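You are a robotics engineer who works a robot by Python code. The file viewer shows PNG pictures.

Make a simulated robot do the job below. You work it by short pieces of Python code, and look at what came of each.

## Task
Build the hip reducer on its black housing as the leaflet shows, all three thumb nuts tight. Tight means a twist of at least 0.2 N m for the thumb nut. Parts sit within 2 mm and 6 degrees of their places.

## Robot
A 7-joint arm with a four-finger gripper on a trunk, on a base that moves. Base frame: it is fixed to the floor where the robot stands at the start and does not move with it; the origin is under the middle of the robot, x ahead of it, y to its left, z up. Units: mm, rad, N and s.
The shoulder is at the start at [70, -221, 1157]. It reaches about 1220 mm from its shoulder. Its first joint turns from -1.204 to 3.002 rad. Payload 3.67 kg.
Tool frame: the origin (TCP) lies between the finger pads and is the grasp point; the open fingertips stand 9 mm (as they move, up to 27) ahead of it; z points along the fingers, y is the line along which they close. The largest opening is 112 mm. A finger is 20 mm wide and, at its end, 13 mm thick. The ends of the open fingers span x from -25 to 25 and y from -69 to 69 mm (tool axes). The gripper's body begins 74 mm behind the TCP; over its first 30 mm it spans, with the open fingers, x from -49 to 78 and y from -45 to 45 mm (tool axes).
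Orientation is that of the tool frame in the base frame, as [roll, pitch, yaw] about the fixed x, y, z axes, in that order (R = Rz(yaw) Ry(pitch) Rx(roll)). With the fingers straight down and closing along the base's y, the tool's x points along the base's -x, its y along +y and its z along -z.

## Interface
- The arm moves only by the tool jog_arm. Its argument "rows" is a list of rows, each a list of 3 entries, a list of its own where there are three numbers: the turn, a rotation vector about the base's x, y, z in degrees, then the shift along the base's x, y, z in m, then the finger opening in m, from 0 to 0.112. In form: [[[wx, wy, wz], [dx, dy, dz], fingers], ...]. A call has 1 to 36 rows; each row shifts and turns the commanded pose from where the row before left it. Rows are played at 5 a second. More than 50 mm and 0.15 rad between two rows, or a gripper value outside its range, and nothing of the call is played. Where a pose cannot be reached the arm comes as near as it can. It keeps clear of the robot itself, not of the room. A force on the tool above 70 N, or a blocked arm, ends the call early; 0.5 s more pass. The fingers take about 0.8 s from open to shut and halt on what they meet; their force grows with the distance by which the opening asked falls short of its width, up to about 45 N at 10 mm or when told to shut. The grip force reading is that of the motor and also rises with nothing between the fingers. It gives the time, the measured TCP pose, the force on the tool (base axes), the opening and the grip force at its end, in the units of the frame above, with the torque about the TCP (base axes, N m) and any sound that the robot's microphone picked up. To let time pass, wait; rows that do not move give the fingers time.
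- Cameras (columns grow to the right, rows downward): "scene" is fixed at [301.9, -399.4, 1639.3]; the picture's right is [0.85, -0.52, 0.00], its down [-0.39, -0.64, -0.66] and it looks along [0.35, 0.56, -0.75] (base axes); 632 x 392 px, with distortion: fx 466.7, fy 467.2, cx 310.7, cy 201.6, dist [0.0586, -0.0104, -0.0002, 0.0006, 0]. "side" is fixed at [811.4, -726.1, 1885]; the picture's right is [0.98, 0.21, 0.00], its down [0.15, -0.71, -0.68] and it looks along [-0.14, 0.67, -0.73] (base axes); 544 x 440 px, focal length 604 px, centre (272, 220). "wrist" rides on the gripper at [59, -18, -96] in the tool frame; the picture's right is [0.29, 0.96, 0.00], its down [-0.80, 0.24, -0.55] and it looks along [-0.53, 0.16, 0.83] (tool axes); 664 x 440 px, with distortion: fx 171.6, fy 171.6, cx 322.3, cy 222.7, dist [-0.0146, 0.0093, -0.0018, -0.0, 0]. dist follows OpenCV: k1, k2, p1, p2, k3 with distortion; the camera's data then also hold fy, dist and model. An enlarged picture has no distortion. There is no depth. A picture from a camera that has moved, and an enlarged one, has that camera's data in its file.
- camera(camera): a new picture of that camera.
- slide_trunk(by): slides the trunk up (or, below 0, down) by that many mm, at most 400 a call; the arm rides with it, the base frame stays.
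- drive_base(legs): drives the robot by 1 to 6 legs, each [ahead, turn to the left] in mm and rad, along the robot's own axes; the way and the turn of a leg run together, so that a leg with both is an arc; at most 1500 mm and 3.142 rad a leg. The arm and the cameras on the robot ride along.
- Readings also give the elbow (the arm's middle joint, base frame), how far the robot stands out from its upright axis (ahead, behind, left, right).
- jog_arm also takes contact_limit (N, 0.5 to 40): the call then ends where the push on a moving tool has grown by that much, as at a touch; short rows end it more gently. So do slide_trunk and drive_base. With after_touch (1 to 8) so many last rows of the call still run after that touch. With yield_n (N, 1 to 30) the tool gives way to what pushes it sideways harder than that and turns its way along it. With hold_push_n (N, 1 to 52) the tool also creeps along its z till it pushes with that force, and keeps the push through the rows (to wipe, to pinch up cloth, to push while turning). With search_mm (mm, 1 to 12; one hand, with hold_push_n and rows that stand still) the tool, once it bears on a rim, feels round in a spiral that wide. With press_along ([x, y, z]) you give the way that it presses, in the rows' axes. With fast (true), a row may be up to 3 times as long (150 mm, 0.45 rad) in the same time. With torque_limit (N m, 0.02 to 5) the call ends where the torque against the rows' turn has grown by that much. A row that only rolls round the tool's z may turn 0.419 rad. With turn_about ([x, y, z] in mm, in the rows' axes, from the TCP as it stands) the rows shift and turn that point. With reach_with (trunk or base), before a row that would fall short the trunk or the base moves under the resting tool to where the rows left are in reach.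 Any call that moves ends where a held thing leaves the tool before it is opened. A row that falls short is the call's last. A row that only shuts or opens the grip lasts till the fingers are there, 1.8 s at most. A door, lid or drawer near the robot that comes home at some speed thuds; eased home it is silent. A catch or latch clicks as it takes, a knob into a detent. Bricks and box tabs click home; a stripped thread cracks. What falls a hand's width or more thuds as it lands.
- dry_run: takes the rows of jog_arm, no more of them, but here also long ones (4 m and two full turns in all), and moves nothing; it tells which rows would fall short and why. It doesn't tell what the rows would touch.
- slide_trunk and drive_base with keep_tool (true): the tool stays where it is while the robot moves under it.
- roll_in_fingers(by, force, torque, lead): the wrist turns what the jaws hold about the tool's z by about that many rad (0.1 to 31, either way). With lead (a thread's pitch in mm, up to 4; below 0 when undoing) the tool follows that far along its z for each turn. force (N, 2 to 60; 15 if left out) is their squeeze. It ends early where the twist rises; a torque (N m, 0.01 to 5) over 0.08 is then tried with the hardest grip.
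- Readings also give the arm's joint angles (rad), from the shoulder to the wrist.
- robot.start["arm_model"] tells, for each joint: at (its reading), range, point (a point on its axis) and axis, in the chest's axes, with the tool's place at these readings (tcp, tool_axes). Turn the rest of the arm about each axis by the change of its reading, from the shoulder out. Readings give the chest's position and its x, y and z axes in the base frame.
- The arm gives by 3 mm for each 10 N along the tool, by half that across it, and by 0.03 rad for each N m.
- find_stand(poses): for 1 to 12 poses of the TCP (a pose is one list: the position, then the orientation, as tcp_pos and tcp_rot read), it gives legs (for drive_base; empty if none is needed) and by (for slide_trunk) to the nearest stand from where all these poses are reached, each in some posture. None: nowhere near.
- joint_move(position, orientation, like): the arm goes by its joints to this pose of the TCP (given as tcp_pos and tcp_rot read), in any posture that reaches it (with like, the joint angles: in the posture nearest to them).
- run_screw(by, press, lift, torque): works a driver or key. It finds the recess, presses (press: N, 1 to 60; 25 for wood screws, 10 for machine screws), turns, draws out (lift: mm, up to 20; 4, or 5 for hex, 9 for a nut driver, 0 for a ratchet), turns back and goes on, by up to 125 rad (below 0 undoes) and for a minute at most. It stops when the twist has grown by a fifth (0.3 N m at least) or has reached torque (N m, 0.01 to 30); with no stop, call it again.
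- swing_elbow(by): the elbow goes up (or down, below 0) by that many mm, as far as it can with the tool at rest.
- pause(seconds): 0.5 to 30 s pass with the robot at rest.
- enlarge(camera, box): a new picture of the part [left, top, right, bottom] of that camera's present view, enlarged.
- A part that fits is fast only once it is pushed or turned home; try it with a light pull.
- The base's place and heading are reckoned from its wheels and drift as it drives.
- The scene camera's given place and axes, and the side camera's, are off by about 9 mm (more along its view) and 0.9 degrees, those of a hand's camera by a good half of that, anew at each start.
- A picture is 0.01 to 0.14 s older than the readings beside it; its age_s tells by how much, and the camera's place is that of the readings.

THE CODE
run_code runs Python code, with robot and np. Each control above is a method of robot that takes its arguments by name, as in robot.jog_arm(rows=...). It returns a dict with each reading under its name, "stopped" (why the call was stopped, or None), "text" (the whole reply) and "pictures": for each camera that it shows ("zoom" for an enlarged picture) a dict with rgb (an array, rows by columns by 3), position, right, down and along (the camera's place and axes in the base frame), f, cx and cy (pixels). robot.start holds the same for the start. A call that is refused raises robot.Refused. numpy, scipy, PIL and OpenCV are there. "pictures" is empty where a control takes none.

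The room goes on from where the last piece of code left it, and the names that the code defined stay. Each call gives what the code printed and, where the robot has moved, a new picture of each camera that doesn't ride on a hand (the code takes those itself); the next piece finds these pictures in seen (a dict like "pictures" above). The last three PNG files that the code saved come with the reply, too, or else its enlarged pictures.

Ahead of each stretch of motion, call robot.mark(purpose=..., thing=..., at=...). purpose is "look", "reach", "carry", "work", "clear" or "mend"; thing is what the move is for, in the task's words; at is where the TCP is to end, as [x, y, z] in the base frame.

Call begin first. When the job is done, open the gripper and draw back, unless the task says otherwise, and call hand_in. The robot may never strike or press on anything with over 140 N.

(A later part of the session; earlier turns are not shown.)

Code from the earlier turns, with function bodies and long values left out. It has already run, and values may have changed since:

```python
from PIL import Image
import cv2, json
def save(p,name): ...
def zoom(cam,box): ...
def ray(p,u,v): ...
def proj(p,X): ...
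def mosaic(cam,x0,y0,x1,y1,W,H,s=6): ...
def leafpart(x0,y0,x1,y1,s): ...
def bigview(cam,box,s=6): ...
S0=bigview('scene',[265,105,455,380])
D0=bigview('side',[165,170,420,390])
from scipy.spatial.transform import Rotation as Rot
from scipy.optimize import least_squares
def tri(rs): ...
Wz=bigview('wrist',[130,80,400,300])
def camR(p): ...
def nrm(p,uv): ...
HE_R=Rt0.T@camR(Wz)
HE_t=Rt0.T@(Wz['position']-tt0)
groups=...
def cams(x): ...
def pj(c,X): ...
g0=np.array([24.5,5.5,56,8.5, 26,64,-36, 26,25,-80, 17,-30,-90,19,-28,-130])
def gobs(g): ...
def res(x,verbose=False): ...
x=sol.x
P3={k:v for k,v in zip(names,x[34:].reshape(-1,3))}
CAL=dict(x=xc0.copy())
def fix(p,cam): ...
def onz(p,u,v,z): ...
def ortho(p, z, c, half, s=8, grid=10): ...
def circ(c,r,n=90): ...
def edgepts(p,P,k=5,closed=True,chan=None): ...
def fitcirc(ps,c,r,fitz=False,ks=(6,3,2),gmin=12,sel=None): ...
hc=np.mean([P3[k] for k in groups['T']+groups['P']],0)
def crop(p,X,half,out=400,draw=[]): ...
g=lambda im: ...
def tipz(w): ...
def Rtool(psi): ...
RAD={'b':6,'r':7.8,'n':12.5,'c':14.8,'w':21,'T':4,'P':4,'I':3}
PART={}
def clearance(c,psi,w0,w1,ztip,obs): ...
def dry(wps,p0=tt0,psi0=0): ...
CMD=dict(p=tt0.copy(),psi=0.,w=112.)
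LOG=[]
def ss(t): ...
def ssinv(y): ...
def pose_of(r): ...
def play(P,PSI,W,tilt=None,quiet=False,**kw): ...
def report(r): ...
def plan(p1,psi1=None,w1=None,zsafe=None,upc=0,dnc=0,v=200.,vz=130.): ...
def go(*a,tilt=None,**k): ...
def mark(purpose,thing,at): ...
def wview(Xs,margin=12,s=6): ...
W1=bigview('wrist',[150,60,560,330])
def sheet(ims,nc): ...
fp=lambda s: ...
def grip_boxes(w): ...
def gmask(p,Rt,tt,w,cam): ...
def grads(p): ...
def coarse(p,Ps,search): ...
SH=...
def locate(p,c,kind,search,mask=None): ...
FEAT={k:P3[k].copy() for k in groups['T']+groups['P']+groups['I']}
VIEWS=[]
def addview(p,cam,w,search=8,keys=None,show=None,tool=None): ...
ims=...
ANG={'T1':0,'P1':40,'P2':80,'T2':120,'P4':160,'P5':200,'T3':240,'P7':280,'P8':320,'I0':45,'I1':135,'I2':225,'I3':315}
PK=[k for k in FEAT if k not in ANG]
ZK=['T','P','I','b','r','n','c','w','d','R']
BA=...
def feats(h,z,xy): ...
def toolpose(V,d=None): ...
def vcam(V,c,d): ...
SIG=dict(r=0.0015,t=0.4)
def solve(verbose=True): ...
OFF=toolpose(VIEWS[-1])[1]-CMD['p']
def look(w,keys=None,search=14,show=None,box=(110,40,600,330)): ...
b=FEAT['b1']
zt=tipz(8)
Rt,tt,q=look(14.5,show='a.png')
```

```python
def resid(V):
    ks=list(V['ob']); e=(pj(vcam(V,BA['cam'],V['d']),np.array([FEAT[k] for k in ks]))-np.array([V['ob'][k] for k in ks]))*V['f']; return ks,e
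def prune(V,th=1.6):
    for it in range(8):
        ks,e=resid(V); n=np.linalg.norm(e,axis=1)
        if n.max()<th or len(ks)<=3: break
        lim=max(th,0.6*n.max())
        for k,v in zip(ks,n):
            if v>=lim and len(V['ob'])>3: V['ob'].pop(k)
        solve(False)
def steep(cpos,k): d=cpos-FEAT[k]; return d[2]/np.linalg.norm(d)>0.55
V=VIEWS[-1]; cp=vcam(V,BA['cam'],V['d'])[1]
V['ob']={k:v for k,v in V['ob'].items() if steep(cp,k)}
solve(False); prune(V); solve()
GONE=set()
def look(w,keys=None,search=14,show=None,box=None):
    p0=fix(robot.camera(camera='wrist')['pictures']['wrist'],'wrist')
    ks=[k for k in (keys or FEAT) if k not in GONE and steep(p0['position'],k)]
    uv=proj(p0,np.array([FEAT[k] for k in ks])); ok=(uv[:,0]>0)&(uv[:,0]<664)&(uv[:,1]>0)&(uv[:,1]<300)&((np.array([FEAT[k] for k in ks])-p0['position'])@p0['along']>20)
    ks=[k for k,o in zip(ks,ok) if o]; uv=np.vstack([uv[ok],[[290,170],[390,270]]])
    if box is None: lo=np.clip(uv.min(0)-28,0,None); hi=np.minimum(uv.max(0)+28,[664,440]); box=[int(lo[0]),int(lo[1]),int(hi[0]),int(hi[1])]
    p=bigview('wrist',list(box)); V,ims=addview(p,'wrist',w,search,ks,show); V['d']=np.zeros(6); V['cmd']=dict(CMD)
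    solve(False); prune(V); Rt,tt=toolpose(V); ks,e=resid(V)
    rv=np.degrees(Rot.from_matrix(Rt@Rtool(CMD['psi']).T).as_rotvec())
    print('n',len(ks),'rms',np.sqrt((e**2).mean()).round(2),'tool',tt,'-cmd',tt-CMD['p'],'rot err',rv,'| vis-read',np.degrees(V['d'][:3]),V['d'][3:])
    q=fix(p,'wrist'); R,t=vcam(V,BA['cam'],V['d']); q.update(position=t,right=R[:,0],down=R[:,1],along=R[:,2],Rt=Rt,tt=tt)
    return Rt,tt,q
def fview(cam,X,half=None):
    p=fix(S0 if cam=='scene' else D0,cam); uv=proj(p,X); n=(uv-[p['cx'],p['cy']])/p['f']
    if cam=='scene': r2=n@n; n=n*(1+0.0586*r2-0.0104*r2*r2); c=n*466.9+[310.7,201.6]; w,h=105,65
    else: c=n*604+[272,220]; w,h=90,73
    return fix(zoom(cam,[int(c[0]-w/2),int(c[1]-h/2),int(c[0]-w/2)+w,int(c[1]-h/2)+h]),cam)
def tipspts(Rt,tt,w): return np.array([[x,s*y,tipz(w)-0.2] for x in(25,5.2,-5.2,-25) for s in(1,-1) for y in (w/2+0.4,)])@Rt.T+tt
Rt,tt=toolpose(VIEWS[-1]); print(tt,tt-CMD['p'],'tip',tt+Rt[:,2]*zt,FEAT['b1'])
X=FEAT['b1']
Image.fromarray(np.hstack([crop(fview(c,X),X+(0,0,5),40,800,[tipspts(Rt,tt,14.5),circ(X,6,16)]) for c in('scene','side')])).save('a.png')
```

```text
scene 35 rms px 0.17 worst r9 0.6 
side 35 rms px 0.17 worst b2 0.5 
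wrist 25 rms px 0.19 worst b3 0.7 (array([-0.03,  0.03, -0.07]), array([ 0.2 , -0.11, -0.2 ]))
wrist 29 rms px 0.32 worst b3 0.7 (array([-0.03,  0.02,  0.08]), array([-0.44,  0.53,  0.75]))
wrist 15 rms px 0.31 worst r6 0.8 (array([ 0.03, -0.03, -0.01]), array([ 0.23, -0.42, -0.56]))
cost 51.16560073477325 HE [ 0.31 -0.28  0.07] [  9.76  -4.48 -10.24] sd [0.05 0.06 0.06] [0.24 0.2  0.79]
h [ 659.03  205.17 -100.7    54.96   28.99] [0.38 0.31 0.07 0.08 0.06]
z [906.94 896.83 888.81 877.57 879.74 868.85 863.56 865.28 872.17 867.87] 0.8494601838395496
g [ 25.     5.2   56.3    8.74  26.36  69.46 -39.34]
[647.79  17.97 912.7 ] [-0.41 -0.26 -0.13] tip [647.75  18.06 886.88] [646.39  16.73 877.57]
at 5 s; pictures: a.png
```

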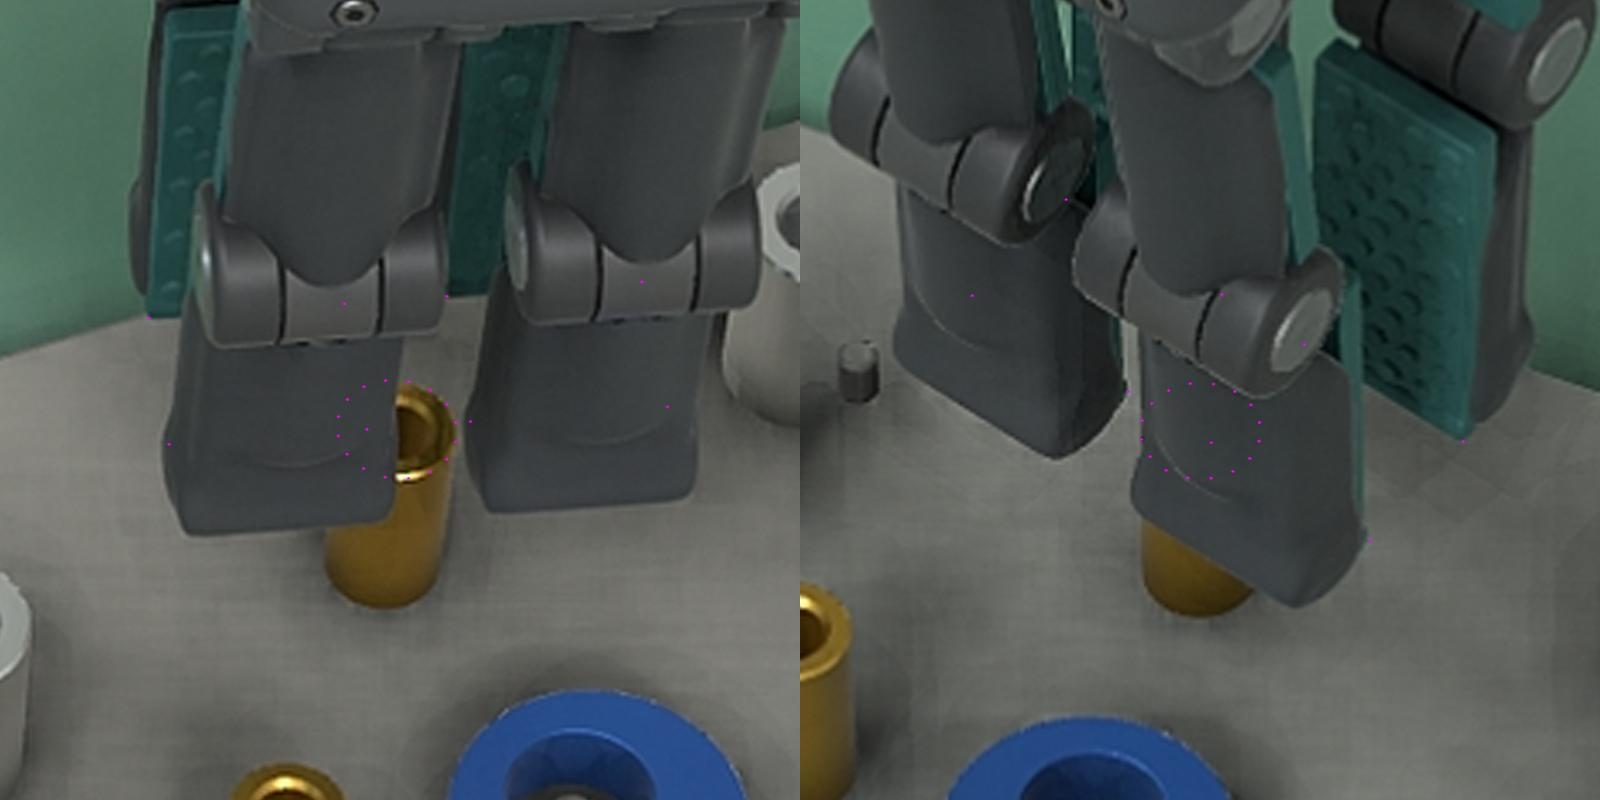

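```python
def aim(target,Rt,tt,L):
    # commanded TCP that puts the tool point (0,0,L) on target, with the present error
    return CMD['p']+np.asarray(target,float)-(tt+Rt@(np.array([0,0,L]) if np.isscalar(L) else np.asarray(L)))
def descend_grip(p1,wg,n=4,nclose=3,**kw):
    p0=CMD['p']; t=np.arange(1,n+1)/n; P=p0+ss(t*1.6)[:,None]*(p1-p0); P[:,2]=p0[2]+ss(t)*(p1[2]-p0[2])
    P=np.vstack([P,[p1]*(nclose+1)]); W=[CMD['w']]*(n+1)+list(np.linspace(CMD['w'],wg,nclose+1)[1:])
    return play(P,[CMD['psi']]*len(P),W,**kw)
b=FEAT['b1'].copy()
r=descend_grip(aim(b-(0,0,7),Rt,tt,tipz(7)),2.0)
GONE.add('b1')
Rt,tt,q=look(r['width']); print('tip',tt+Rt[:,2]*tipz(7),b)
Image.fromarray(np.hstack([crop(fview(c,b),b,30,600,[tipspts(Rt,tt,r['width']),circ(b-(0,0,24),6,16)]) for c in('scene','side')]+[crop(q,b,30,600,[tipspts(Rt,tt,r['width']),circ(b,6,16)])])).save('a.png')
```

```text
t 7.2 cmd [646.83  16.9  896.43] -25.0 | read [645.4  16.6 896.2] -24.96 lean [-0.17  0.18] F [-0.4, -1.0, 0.3] M [-0.03, 0.04, 0.02] w 4.7 gf 43.1 stop None
    ['mean force: [0.04, -0.17, 0.05]', "joints allow a turn about the tool's z of: [0.698, -4.712]"]
n 11 rms 0.26 tool [645.85  16.21 896.37] -cmd [-0.98 -0.69 -0.05] rot err [ 0.13  0.22 -0.03] | vis-read [-0.03  0.07 -0.04] [0.67 0.42 0.46]
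tip [645.75  16.27 870.65] [646.39  16.73 877.57]
at 7 s; pictures: scene, side, a.png
```

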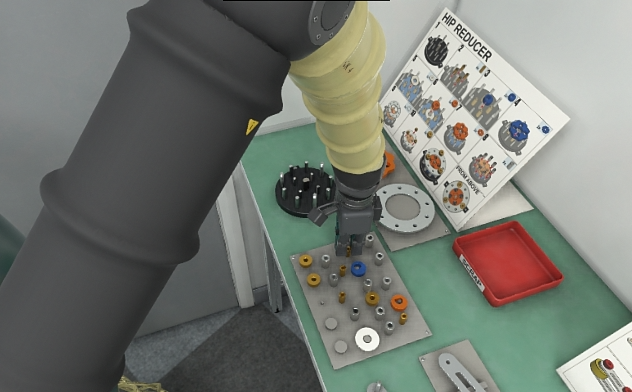

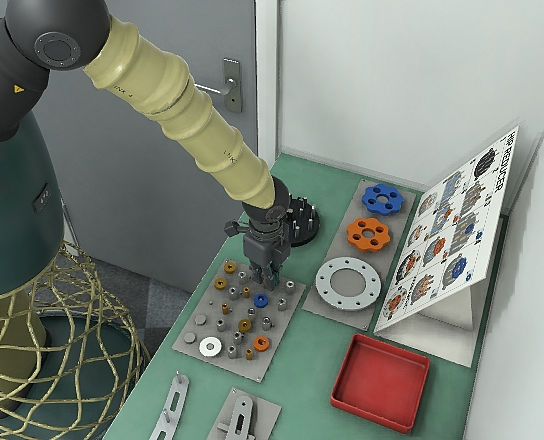

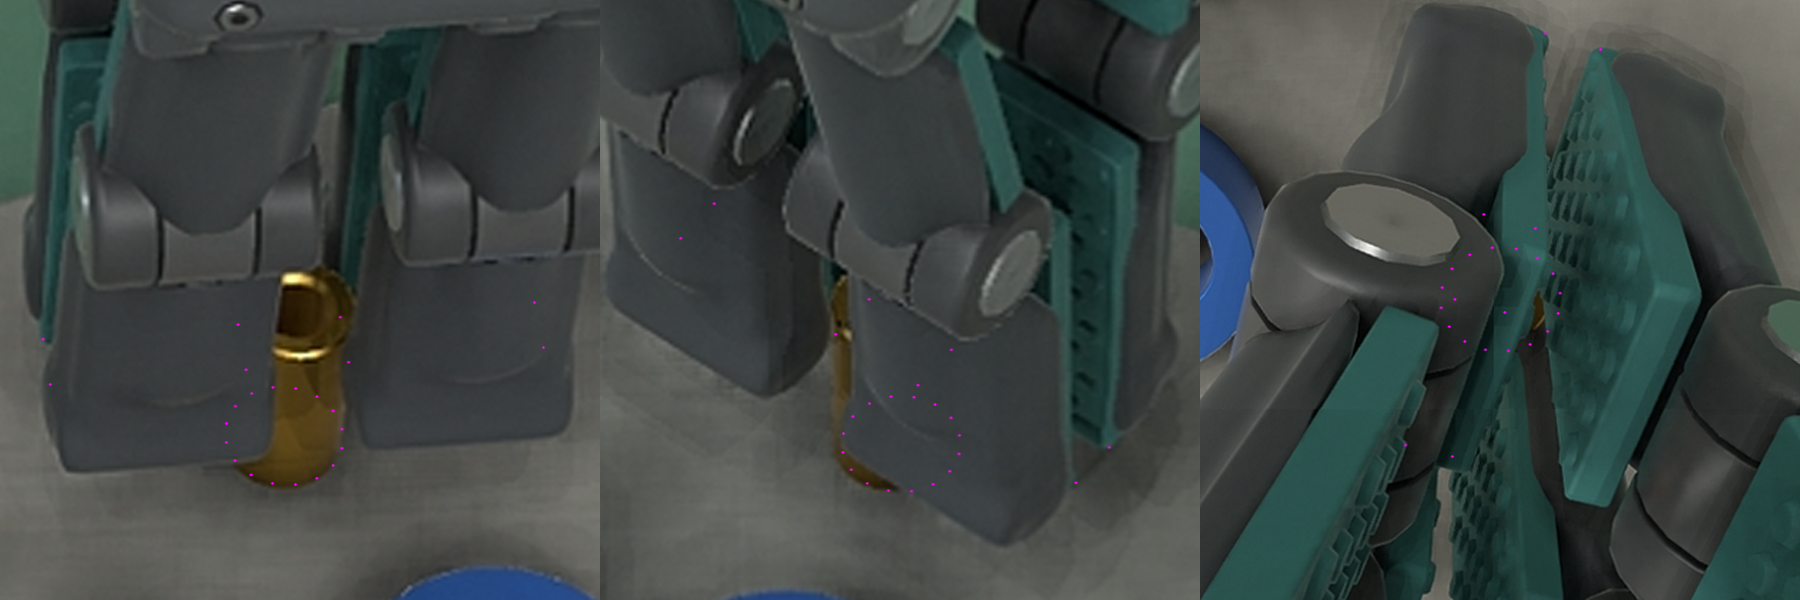

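```python
Lb=tt[2]-(b[2]-24); print('L',Lb)
T=FEAT['I0'].copy()
mark('carry','first bushing',T+(0,0,Lb-7.5))
r=go(T+(0.5,0.4,Lb+4),-25,zsafe=960,upc=32,dnc=12)
PINS=list(ANG)
Rt,tt,q=look(r['width'],PINS,show='b.png'); B=tt+Rt[:,2]*Lb; T=FEAT['I0']; print('bottom',B,'pin',T,B-T)
def trio(X,half,draw,q=None,out=600,name='a.png'):
    ps=[fview(c,X) for c in('scene','side')]+([q] if q is not None else [])
    Image.fromarray(np.hstack([crop(p,X,half,out,draw) for p in ps])).save(name); return ps
ps=trio(T+(0,0,3),18,[circ(B,6,20),circ(T,2.1,10)],q)
```

```text
L 42.8040546387017
t 9.6 cmd [675.71 181.5  935.3 ] -25.0 | read [677.4 181.  936.2] -24.96 lean [-0.17  0.18] F [-0.4, 1.0, -0.2] M [0.04, 0.0, 0.02] w 4.7 gf 42.6 stop None
    ["joints allow a turn about the tool's z of: [0.0, -4.887]"]
n 9 rms 0.43 tool [676.16 180.87 935.82] -cmd [ 0.45 -0.63  0.52] rot err [0.07 0.17 0.  ] | vis-read [-0.05 -0.01 -0.08] [ 0.52 -0.41 -0.67]
bottom [676.03 180.92 893.01] pin [675.01 181.22 888.65] [ 1.02 -0.3   4.37]
at 10 s; pictures: scene, side, b.png, a.png
```

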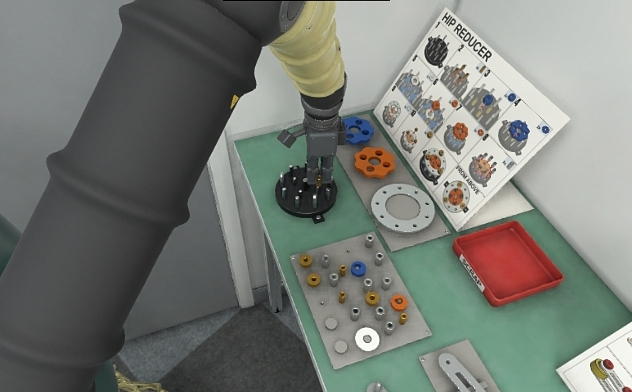

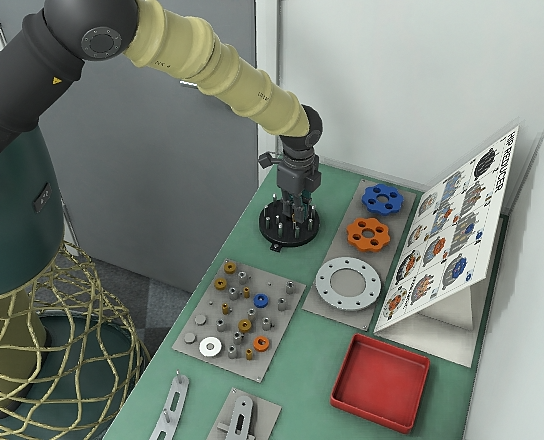

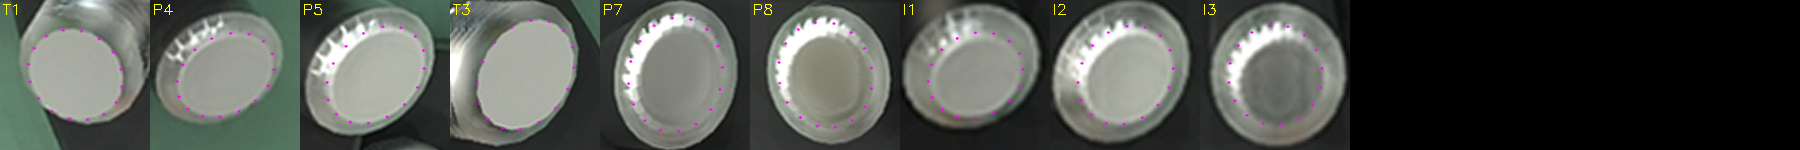

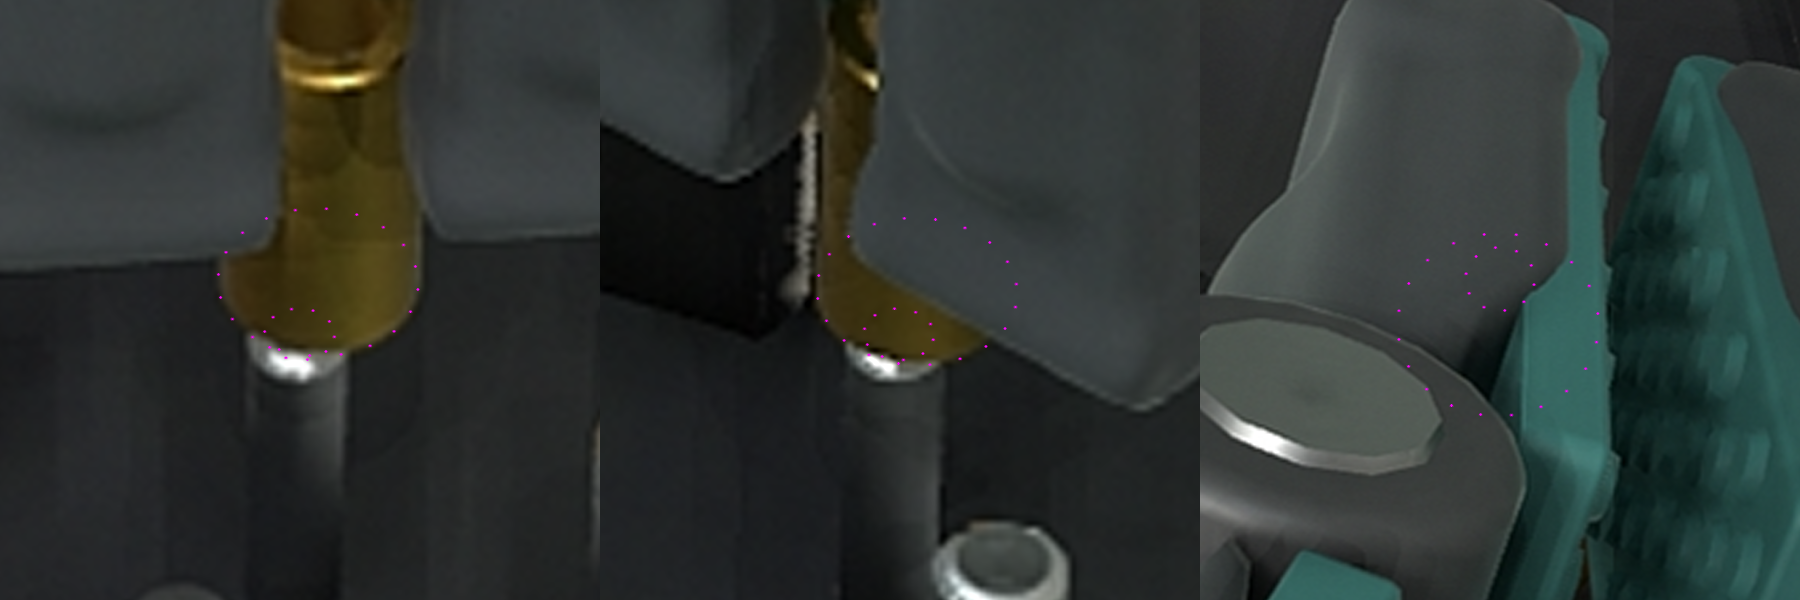

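```python
def insert(p1,zmid,limit=8,n1=3,n2=4,dpsi=0,**kw):
    p0=CMD['p']; t=np.arange(1,n1+1)/n1; P=p0+ss(t*1.3)[:,None]*(p1-p0); P[:,2]=p0[2]+t*(zmid-p0[2])
    P2=np.tile(p1,(n2,1)); P2[:,2]=np.linspace(zmid,p1[2],n2+1)[1:]; P=np.vstack([P,P2])
    S=list(CMD['psi']+dpsi*ss(t*1.3))+[CMD['psi']+dpsi]*n2
    return play(P,S,[CMD['w']]*len(P),contact_limit=limit,**kw)
p1=aim(T-(0,0,7.5),Rt,tt,Lb)
r=insert(p1,p1[2]+8.5,n1=2,n2=3)
Rt,tt,q=look(r['width'],PINS); B=tt+Rt[:,2]*Lb; T=FEAT['I0']; print('bottom',B,'pin',T,B-T)
ps=trio(T,22,[circ(B,6,20)],None)
```

```text
t 10.9 cmd [674.69 181.8  923.43] -25.0 | read [676.4 180.9 924.5] -24.96 lean [-0.17  0.18] F [0.1, -0.8, 1.1] M [-0.03, 0.01, 0.01] w 4.7 gf 42.8 stop None
    ["joints allow a turn about the tool's z of: [0.0, -4.887]"]
n 9 rms 0.58 tool [675.47 181.91 923.52] -cmd [0.78 0.12 0.09] rot err [0.07 0.2  0.01] | vis-read [-0.04  0.07  0.01] [-0.16 -0.48  0.37]
bottom [675.32 181.97 880.71] pin [675.09 181.36 888.47] [ 0.23  0.61 -7.76]
at 11 s; pictures: scene, side, a.png
```

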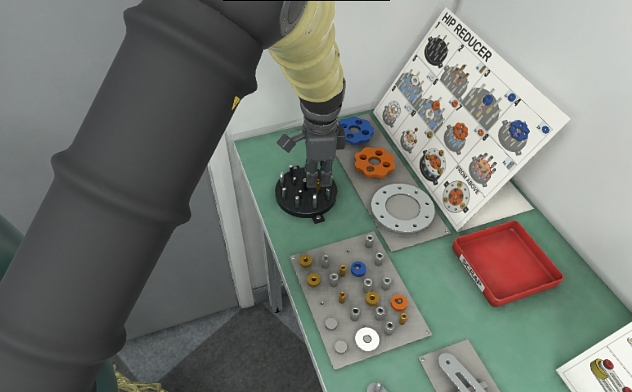

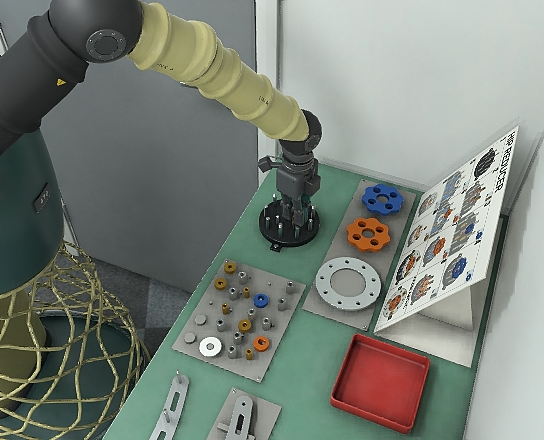

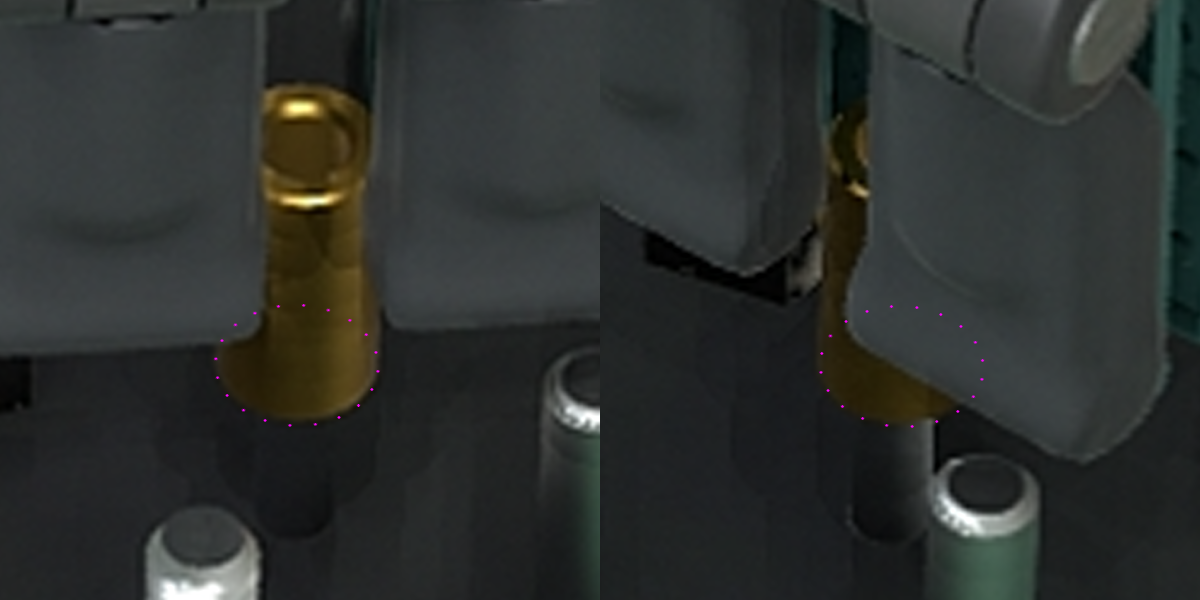

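```python
def release(thing,w,n=2,rise=0):
    mark('clear',thing,CMD['p']+(0,0,rise))
    W=list(np.linspace(max(CMD['w'],LOG[-1][1]['width']),w,n+1)[1:])
    return play([CMD['p']]*n,[CMD['psi']]*n,W)
def obstacles(excl=()):
    return {k:np.array([*FEAT[k],RAD[k[0]]]) for k in FEAT if k not in GONE and k not in excl and k[0] in 'brncw'}
r=release('first bushing',14.5); GONE.add('I0')
b=FEAT['b3'].copy(); print([ (s,round(clearance(b,s,4,14.5,870.5,obstacles(['b3']))[0],1)) for s in range(-20,30,5)])
mark('reach','second bushing',b+(0,0,18.6))
r=go(b+(0.5,0.5,9+tipz(7)),-3,14.5,zsafe=945,upc=14,dnc=12)
Rt,tt,q=look(14.5); print('tip-b',tt+Rt[:,2]*tipz(7)-FEAT['b3'])
T=FEAT['I0']; ps=trio(T-(0,0,8),30,[circ(T,6,20)],None)
```

```text
t 11.7 cmd [674.69 181.8  923.43] -25.0 | read [676.8 181.2 924.6] -24.84 lean [-0.09  0.21] F [0.6, 1.0, 0.8] M [0.02, -0.02, -0.02] w 13.7 gf 0.0 stop None
    ['mean force: [0.13, 0.55, 0.08]', "joints allow a turn about the tool's z of: [0.0, -4.887]"]
[(-20, np.float64(8.9)), (-15, np.float64(10.1)), (-10, np.float64(11.0)), (-5, np.float64(11.6)), (0, np.float64(11.2)), (5, np.float64(10.5)), (10, np.float64(9.5)), (15, np.float64(8.2)), (20, np.float64(6.7)), (25, np.float64(4.9))]
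t 14.7 cmd [579.61 -63.86 911.97] -3.0 | read [580.1 -63.5 911.2] -3.3 lean [-0.06  0.04] F [-0.4, 0.0, 1.4] M [0.0, 0.0, 0.03] w 13.7 gf 0.1 stop None
    ["joints allow a turn about the tool's z of: [1.92, -4.363]"]
n 5 rms 0.21 tool [578.98 -62.84 910.38] -cmd [-0.63  1.01 -1.59] rot err [-0.01  0.08 -0.33] | vis-read [ 0.02  0.04 -0.04] [-0.29 -0.21  0.52]
tip-b [-0.25  1.43  7.43]
at 15 s; pictures: scene, side, a.png
```

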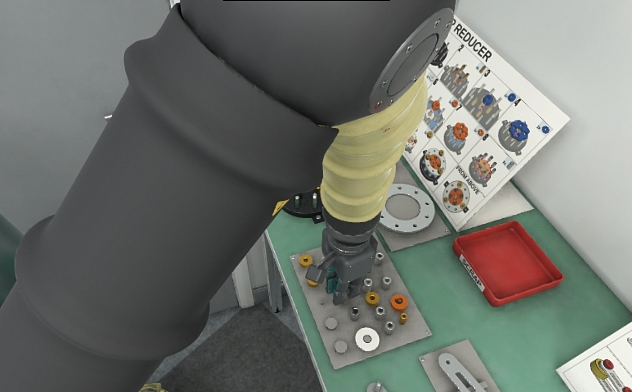

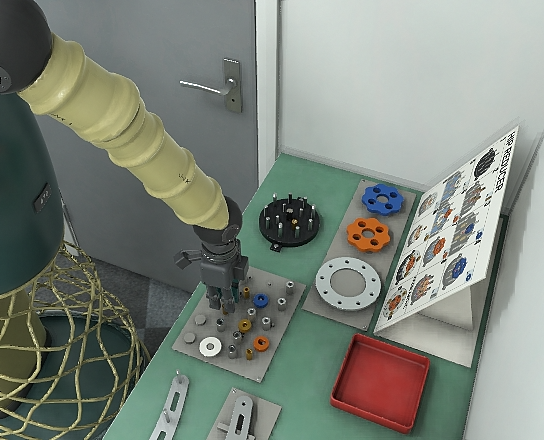

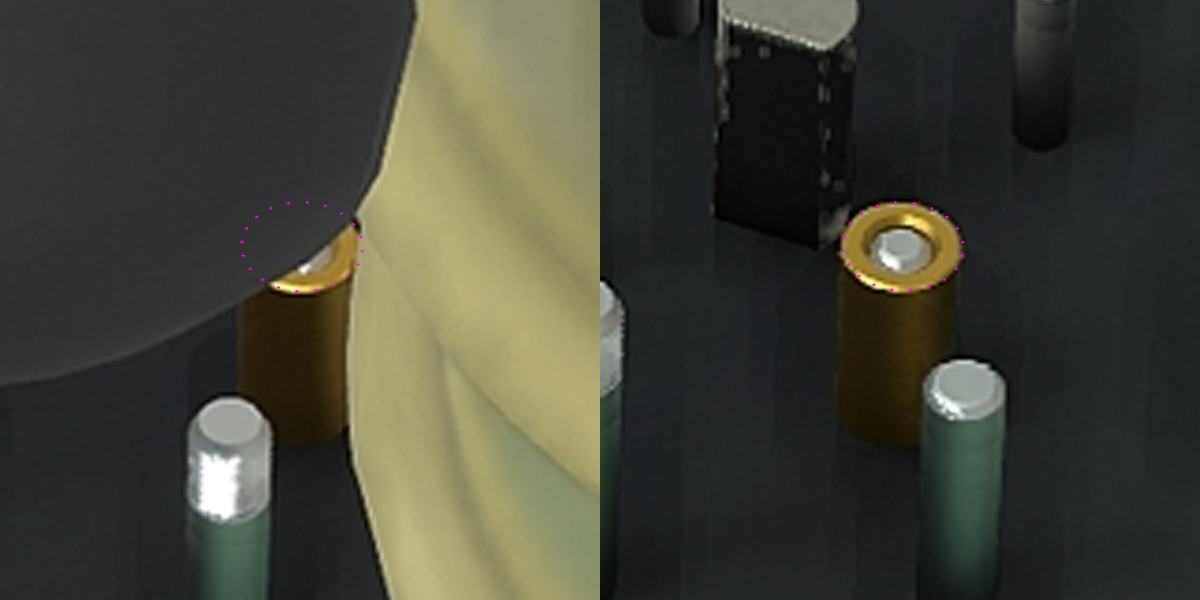

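```python
print(LOG[-1][1]['elbow'])
def grab_carry(key,thing,pin,psi,Rt,tt,length,depth,wg,wc,eng,zsafe=960,upc=32):
    b=FEAT[key].copy()
    r=descend_grip(aim(b-(0,0,depth),Rt,tt,tipz(wc)),wg); GONE.add(key)
    if r['stopped'] or abs(r['width']-wc)>2.2: print('CHECK GRIP'); return None
    z0=Rt is not None and (CMD['p'][2]+(tt[2]-LOG[-2][0]['p'][2]))
    L=tipz(wc)-depth+length
    T=FEAT[pin].copy(); mark('carry',thing,T+(0,0,L-eng))
    r=go(T+(0,0,L+4.5),psi,zsafe=zsafe,upc=upc,dnc=14)
    Rt,tt,q=look(r['width'],PINS); B=tt+Rt[:,2]*L; T=FEAT[pin]; print('bottom',B,'pin',T,B-T)
    trio(T+(0,0,3),18,[circ(B,RAD[key[0]],20),circ(T,2.1,10)],None,450)
    return Rt,tt,L
Rt,tt,Lb=grab_carry('b3','second bushing','I3',-3,Rt,tt,24,7,2.0,5.0,7.5)
```

```text
[411.7, -232.3, 1551.8]
t 16.7 cmd [579.86 -65.29 897.32] -3.0 | read [579.5 -65.2 898.1] -2.84 lean [-0.22  0.16] F [-0.1, 0.1, 0.6] M [0.01, 0.07, -0.02] w 4.6 gf 42.6 stop None
    ['mean force: [-0.1, -0.01, -0.16]', "joints allow a turn about the tool's z of: [1.92, -4.363]"]
t 19.9 cmd [634.68 189.01 935.49] -3.0 | read [635.9 190.1 937.6] -2.84 lean [-0.22  0.16] F [-1.4, -0.7, -0.5] M [0.05, 0.01, -0.02] w 4.6 gf 43.0 stop None
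    ["joints allow a turn about the tool's z of: [0.175, -4.538]"]
n 3 rms 0.23 tool [635.61 190.33 934.96] -cmd [ 0.93  1.31 -0.53] rot err [0.21 0.05 0.12] | vis-read [ 0.02 -0.02  0.04] [0.79 0.72 0.88]
bottom [635.57 190.48 892.45] pin [634.56 188.86 888.28] [1.01 1.63 4.17]
at 20 s; pictures: scene, side, a.png
```

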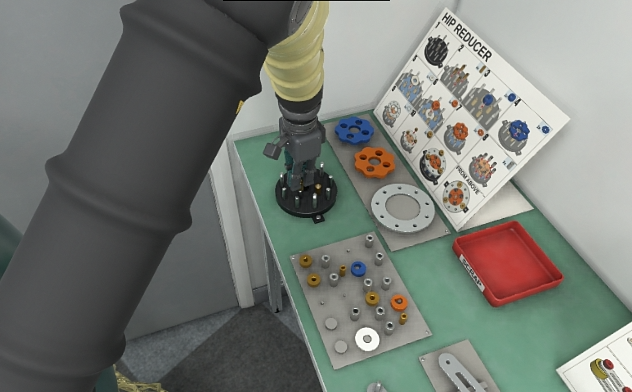

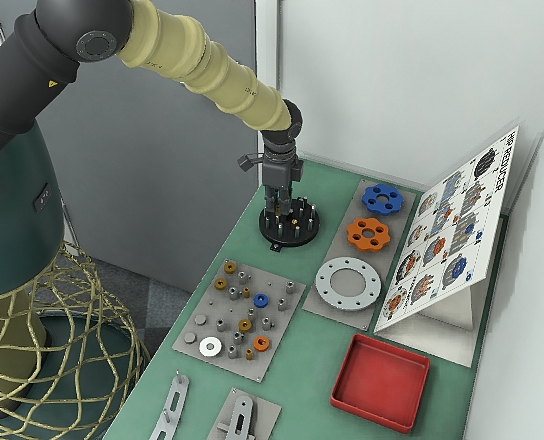

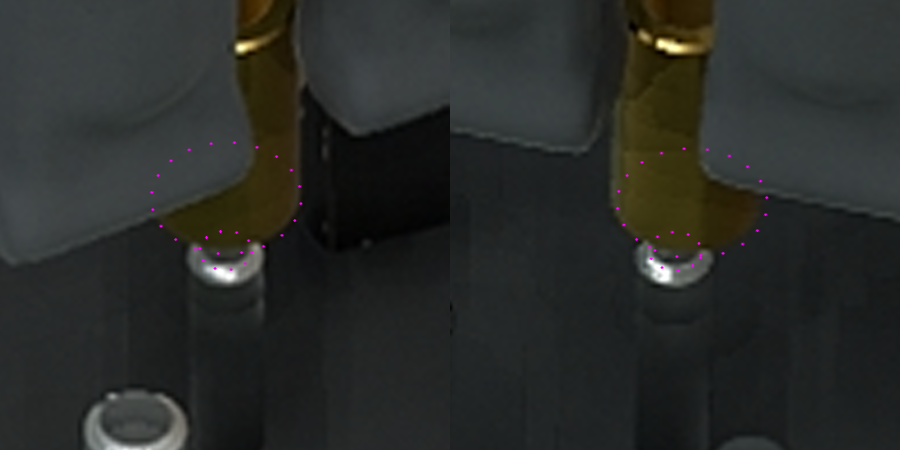

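```python
def fitfoot(B,r,Rt,tt,w,sig=(0.6,0.6,0.6),name='a.png',T=None,ch=0.3,half=None):
    ps=[fview(c,B) for c in('scene','side')]; v=np.array(B,float)+(0,0,ch); v0=v.copy()
    ms=[]
    for p in ps:
        m=np.zeros(p['rgb'].shape[:2],np.uint8)
        for sx in(1,-1):
            for sy in(1,-1):
                X=np.array([(sx*x,sy*y,z) for x in(4.6,25.5) for y in(w/2,w/2+13.3) for z in(tipz(w)+.4,-22)])@Rt.T+tt
                cv2.fillConvexPoly(m,cv2.convexHull(proj(p,X).astype(np.int32)),255)
        ms.append(m)
    for k in(4,2.5,2):
        obs=[]
        for p,m in zip(ps,ms):
            P=circ(v,r,72); e,n,g,ok=edgepts(p,P,k); d=p['position'][:2]-v[:2]; d/=np.linalg.norm(d)
            u=np.clip(np.round(proj(p,P)).astype(int),0,np.array(m.shape[::-1])-1)
            ok&=((P[:,:2]-v[:2])@d>-0.1*r)&(m[u[:,1],u[:,0]]==0)&(g>8); obs.append((e,n,ok))
        def f(x):
            e=np.concatenate([((proj(p,circ(x,r,72))-e)*n).sum(1)[ok] for p,(e,n,ok) in zip(ps,obs)])/0.7
            return np.r_[e/(1+e*e)**0.35,(x-v0)/np.array(sig)]
        v=least_squares(f,v).x
    out=v-(0,0,ch); print('foot',out,'shift',out-B,'n',[int(o[2].sum()) for o in obs])
    if name: Image.fromarray(np.hstack([crop(p,out,half or 2.6*r,400,[circ(v,r,20)]+([circ(T,2.1,10)] if T is not None else [])) for p in ps])).save(name)
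    return out
B=fitfoot(tt+Rt[:,2]*Lb,6.0,Rt,tt,4.6,T=FEAT['I3']); print(B-FEAT['I3'])
```

```text
foot [635.25 190.19 893.07] shift [-0.32 -0.29  0.62] n [21, 26]
[0.69 1.33 4.79]
at 20 s; pictures: a.png
```

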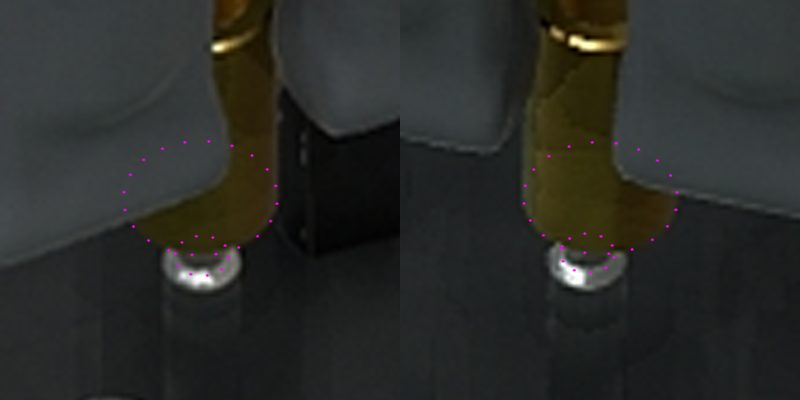

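```python
def put(B,T,tt,ztip_end,w,thing,wopen,limit=8):
    dz=ztip_end-(tt[2]-tipz(w)); p1=CMD['p']+np.array([T[0]-B[0],T[1]-B[1],dz])
    r=insert(p1,CMD['p'][2]-max(1.0,B[2]-T[2]-0.8),limit,n1=2,n2=max(2,int(abs(dz)/3.5)))
    F=np.array(r['force'])
    if r['stopped'] or abs(F[2])>4.5: print('CHECK INSERT'); return False
    release(thing,wopen); return True
ok=put(B,FEAT['I3'],tt,FEAT['P1'][2]+1.4,4.6,'second bushing',13); GONE.add('I3')
def hobs(): 
    o={k:np.array([*FEAT[k],RAD[k[0]]]) for k in ANG}; o['shaft']=np.array([*BA['h'][:2],FEAT['P1'][2]-1.2,7]); return o
psis=np.arange(50,131,5); print('   ',psis)
for k in('b2','b4'): print(k,np.array([clearance(FEAT[k],s,4,13,870.4,obstacles([k]))[0] for s in psis]).round(1))
for k in('I1','I2'): print(k,np.array([clearance(FEAT[k],s,4,12,898.5,hobs())[0] for s in psis]).round(1))
```

```text
t 21.2 cmd [633.99 187.68 923.72] -3.0 | read [634.8 188.2 925.2] -2.9 lean [-0.04  0.27] F [0.5, 1.9, 0.4] M [0.09, -0.03, 0.02] w 4.6 gf 42.5 stop None
    ["joints allow a turn about the tool's z of: [0.175, -4.538]"]
t 22.0 cmd [633.99 187.68 923.72] -3.0 | read [634.4 187.5 923.9] -3.01 lean [-0.29 -0.08] F [0.1, -0.7, -0.3] M [-0.02, 0.01, 0.03] w 12.7 gf 0.1 stop None
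    ['mean force: [0.72, 0.49, 0.4]', "joints allow a turn about the tool's z of: [0.175, -4.538]"]
    [ 50  55  60  65  70  75  80  85  90  95 100 105 110 115 120 125 130]
b2 [-7.8 -7.8 -7.8 -7.3 -5.7 -4.3 -3.  -2.  -1.1 -0.4  0.1  0.9  1.6  0.5 -0.1 -0.7 -1.4]
b4 [-3.6 -1.7  0.1  1.6  2.9  4.   4.8  5.4  4.4  3.3  3.   3.7  4.7  3.8  2.6  1.3 -0.3]
I1 [-2.8 -1.2  0.2  1.5  2.6  3.5  4.1  4.7  5.4  6.   5.   4.4  3.8  3.1  2.1  0.9 -0.5]
I2 [ 4.   4.5  5.2  6.2  5.2  4.5  4.   3.3  2.3  1.2 -0.1 -1.6 -3.2 -4.  -4.  -4.  -3.7]
at 22 s; pictures: scene, side
```

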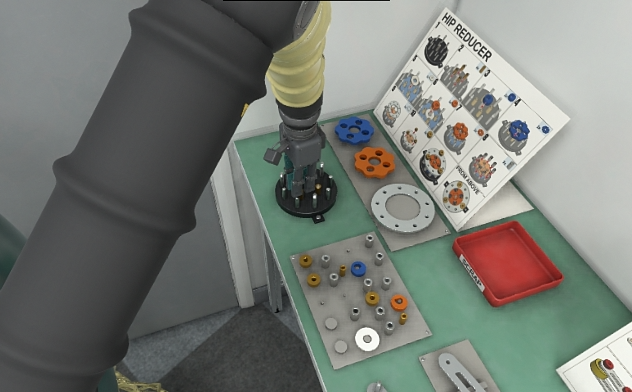

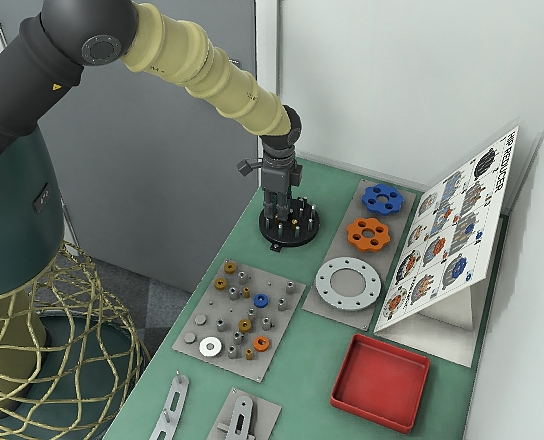

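```python
def hover_pick(key,thing,psi,w,wc,depth,zsafe=948,gap=9,upc=14,**k):
    b=FEAT[key].copy(); mark('reach',thing,b+(0,0,tipz(wc)-depth))
    r=go(b+(0,0,gap+tipz(wc)),psi,w,zsafe=zsafe,upc=upc,dnc=12,**k)
    Rt,tt,q=look(r['width']); print('tip-b',tt+Rt[:,2]*tipz(wc)-FEAT[key]); return Rt,tt,q
Rt,tt,q=hover_pick('b4','third bushing',83,13.5,5,7)
b=FEAT['b4']
Image.fromarray(np.hstack([crop(fview('side',FEAT['I3']),FEAT['I3'],30,500,[circ(FEAT['I3'],6,20)]),crop(fview('side',b),b,40,500,[tipspts(Rt,tt,13.5),circ(b,6,16)]),crop(q,b,50,500,[tipspts(Rt,tt,13.5),circ(b,6,16)])])).save('a.png')
```

```text
t 26.3 cmd [ 651.03 -154.85  911.58] 83.0 | read [ 652.2 -153.7  913. ] 83.11 lean [-0.18  0.2 ] F [0.2, 0.5, -0.8] M [0.0, 0.01, 0.03] w 12.7 gf 0.0 stop None
    ["joints allow a turn about the tool's z of: [4.363, -2.618]"]
n 1 rms 0.14 tool [ 651.75 -153.97  913.17] -cmd [0.72 0.88 1.59] rot err [0.2  0.13 0.11] | vis-read [-0.03  0.01  0.04] [-0.39 -0.68 -0.09]
tip-b [ 0.69  0.52 10.24]
at 26 s; pictures: scene, side, a.png
```

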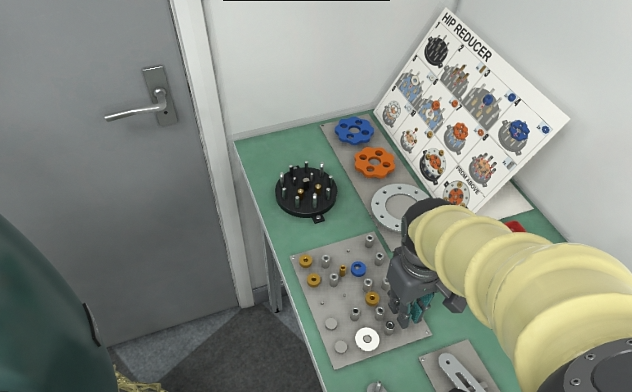

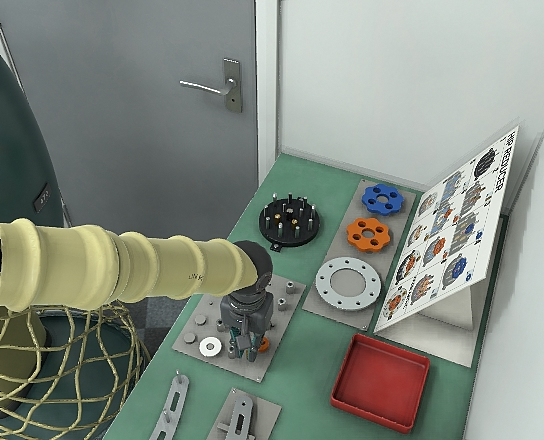

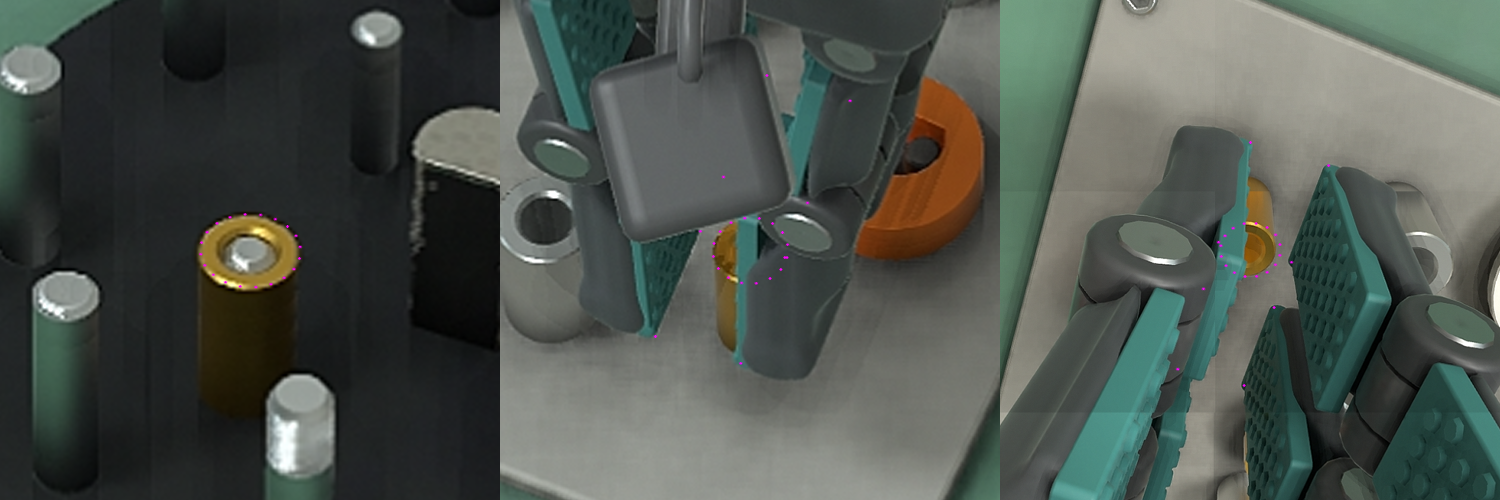

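```python
def fitfixed(p,c,rings,mask,ks=(3,2,1.5)):
    v=np.array(c[:2],float)
    for k in ks:
        obs=[]
        for r,dz in rings:
            P=circ((*v,c[2]+dz),r,72); e,n,g,ok=edgepts(p,P,k); u=np.clip(np.round(proj(p,P)).astype(int),0,np.array(mask.shape[::-1])-1)
            ok&=(g>6)&(mask[u[:,1],u[:,0]]==0); obs.append((e,n,ok))
        if obs[0][2].sum()<18: return None
        f=lambda x:np.concatenate([((proj(p,circ((*x,c[2]+dz),r,72))-e)*n).sum(1)[ok] for (r,dz),(e,n,ok) in zip(rings,obs)])
        s=least_squares(f,v,loss='cauchy',f_scale=0.5); v=s.x
    return v,np.median(np.abs(s.fun))
def coarse_m(p,Ps,search,mask):
    gx,gy=grads(p); H,W=gx.shape[:2]; o=np.arange(-search,search+1); OX,OY=np.meshgrid(o,o); sc=0;cnt=0
    for P in Ps:
        uv=proj(p,P); t=np.roll(uv,-1,0)-np.roll(uv,1,0); t/=np.linalg.norm(t,axis=1)[:,None]
        U=np.clip(np.round(uv[:,0,None,None]+OX).astype(int),0,W-1); V=np.clip(np.round(uv[:,1,None,None]+OY).astype(int),0,H-1)
        g=np.linalg.norm(gx[V,U]*t[:,1,None,None,None]-gy[V,U]*t[:,0,None,None,None],axis=-1); m=mask[V,U]==0
        sc=sc+(np.sqrt(np.minimum(g,25))*m).sum(0); cnt=cnt+m.sum(0)
    sc=sc/(cnt+6); i=np.unravel_index(sc.argmax(),sc.shape); return np.array([OX[i],OY[i]],float)
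locate_full=locate
def locate(p,c,kind,search,mask=None):
    o=locate_full(p,c,kind,search,mask)
    if o or mask is None or kind not in 'brnc': return o
    c=np.asarray(c,float)[:3]; sh=SH[kind]; Ps=[circ(c+(0,0,dz),r,48) for r,dz in sh]
    if (c-p['position'])@p['along']<20: return None
    uv=np.round(proj(p,Ps[0])).astype(int); H,W=p['rgb'].shape[:2]
    if uv.min()<6 or (uv[:,0]>W-7).any() or (uv[:,1]>H-7).any(): return None
    if (mask[uv[:,1],uv[:,0]]>0).mean()>0.62: return None
    c1=onz(p,*(proj(p,c)+coarse_m(p,Ps,search,mask)),c[2]); o=fitfixed(p,c1,sh,mask)
    if o is None or o[1]>0.8: return None
    X=np.array([*o[0],c[2]]); return dict(X=X,uv=proj(p,X),r=sh[0][0],e=o[1],sc=0)
def grip_boxes(w):
    B=[]; zt=tipz(w); zj=zt-48; ang=np.linspace(0,2*np.pi,14)
    for sx in(1,-1):
        for sy in(1,-1):
            xs=(sx*4.6,sx*25.6)
            B.append([(x,sy*y,z) for x in xs for y in(w/2-0.4,w/2+13.3) for z in(zt+.3,zj)])
            xs=(sx*4,sx*26.6)
            B.append([(x,sy*(w/2+13+10.5*np.cos(a)),zj+10.5*np.sin(a)) for x in xs for a in ang]+[(x,sy*(27.9+13*np.cos(a)),-77.1+13*np.sin(a)) for x in xs for a in ang])
    B.append([(x,y,z) for x in(-33,33) for y in(-41,41) for z in(-75,-100)])
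    return [np.array(b,float) for b in B]
VIEWS.pop()
for V in VIEWS[2:]: V['ob'].pop('w',None)
NOUSE={'w'}
solve(False)
Rt,tt,q=look(13,[k for k in FEAT if k not in NOUSE],show='b.png'); print('tip-b',tt+Rt[:,2]*tipz(5)-FEAT['b4'])
b=FEAT['b4']
Image.fromarray(np.hstack([crop(fview('side',b),b,40,500,[tipspts(Rt,tt,13),circ(b,6,16)]),crop(q,b,50,500,[tipspts(Rt,tt,13),circ(b,6,16)])])).save('a.png')
```

```text
n 1 rms 0.4 tool [ 651.06 -154.18  912.48] -cmd [0.04 0.67 0.89] rot err [0.15 0.14 0.15] | vis-read [-0.08  0.02  0.09] [-1.07 -0.89 -0.78]
tip-b [-0.41  0.16  9.66]
at 26 s; pictures: b.png, a.png
```

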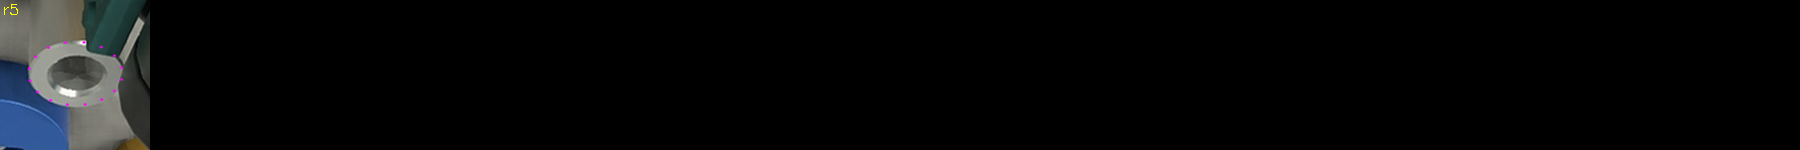

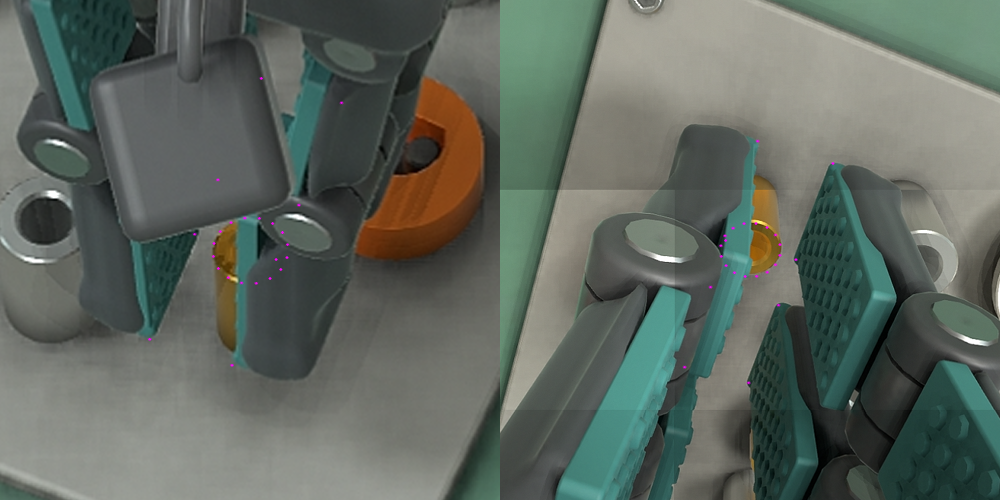

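```python
SIG['t']=0.6
_look=look
def look(w,keys=None,**k): return _look(w,[q for q in (keys or FEAT) if q not in NOUSE],**k)
def grab_carry(key,thing,pin,psi,Rt,tt,length,depth,wg,wc,eng,zsafe=960,upc=32):
    b=FEAT[key].copy()
    r=descend_grip(aim(b-(0,0,depth),Rt,tt,tipz(wc)),wg); GONE.add(key)
    if r['stopped'] or abs(r['width']-wc)>2.2 or abs(r['force'][2])>4: print('CHECK GRIP'); return None
    L=tipz(wc)-depth+length
    T=FEAT[pin].copy(); mark('carry',thing,T+(0,0,L-eng))
    r=go(T+(0,0,L+5),psi,zsafe=zsafe,upc=upc,dnc=14)
    Rt,tt,q=look(r['width'],PINS); B=tt+Rt[:,2]*L; T=FEAT[pin]; print('bottom',B,'pin',T,B-T)
    B=fitfoot(B,RAD[key[0]],Rt,tt,r['width'],T=T); print('foot-pin',B-T)
    return Rt,tt,B
Rt,tt,B=grab_carry('b4','third bushing','I2',66,Rt,tt,24,7,2.0,5.0,7.5)
```

```text
t 28.2 cmd [ 651.44 -155.01  894.92] 83.0 | read [ 652.1 -156.5  894.8] 83.11 lean [-0.18  0.2 ] F [0.0, 0.1, -0.3] M [-0.04, 0.04, 0.01] w 4.8 gf 43.0 stop None
    ['mean force: [-0.2, -0.29, -0.12]', "joints allow a turn about the tool's z of: [4.538, -2.618]"]
t 32.3 cmd [642.13 229.26 935.91] 66.0 | read [642.5 230.  937.9] 65.98 lean [0.06 0.22] F [-0.3, -0.4, -0.2] M [0.04, 0.0, -0.03] w 4.8 gf 42.4 stop None
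    ["joints allow a turn about the tool's z of: [1.222, -3.316]"]
n 7 rms 0.25 tool [642.52 229.47 936.88] -cmd [0.4  0.21 0.97] rot err [ 0.29 -0.01 -0.1 ] | vis-read [-0.03 -0.    0.07] [-1.2   0.09  0.74]
bottom [642.53 229.68 894.37] pin [642.6  229.21 888.19] [-0.08  0.47  6.18]
foot [642.53 229.68 894.37] shift [0. 0. 0.] n [0, 0]
foot-pin [-0.08  0.47  6.18]
at 32 s; pictures: scene, side, a.png
```

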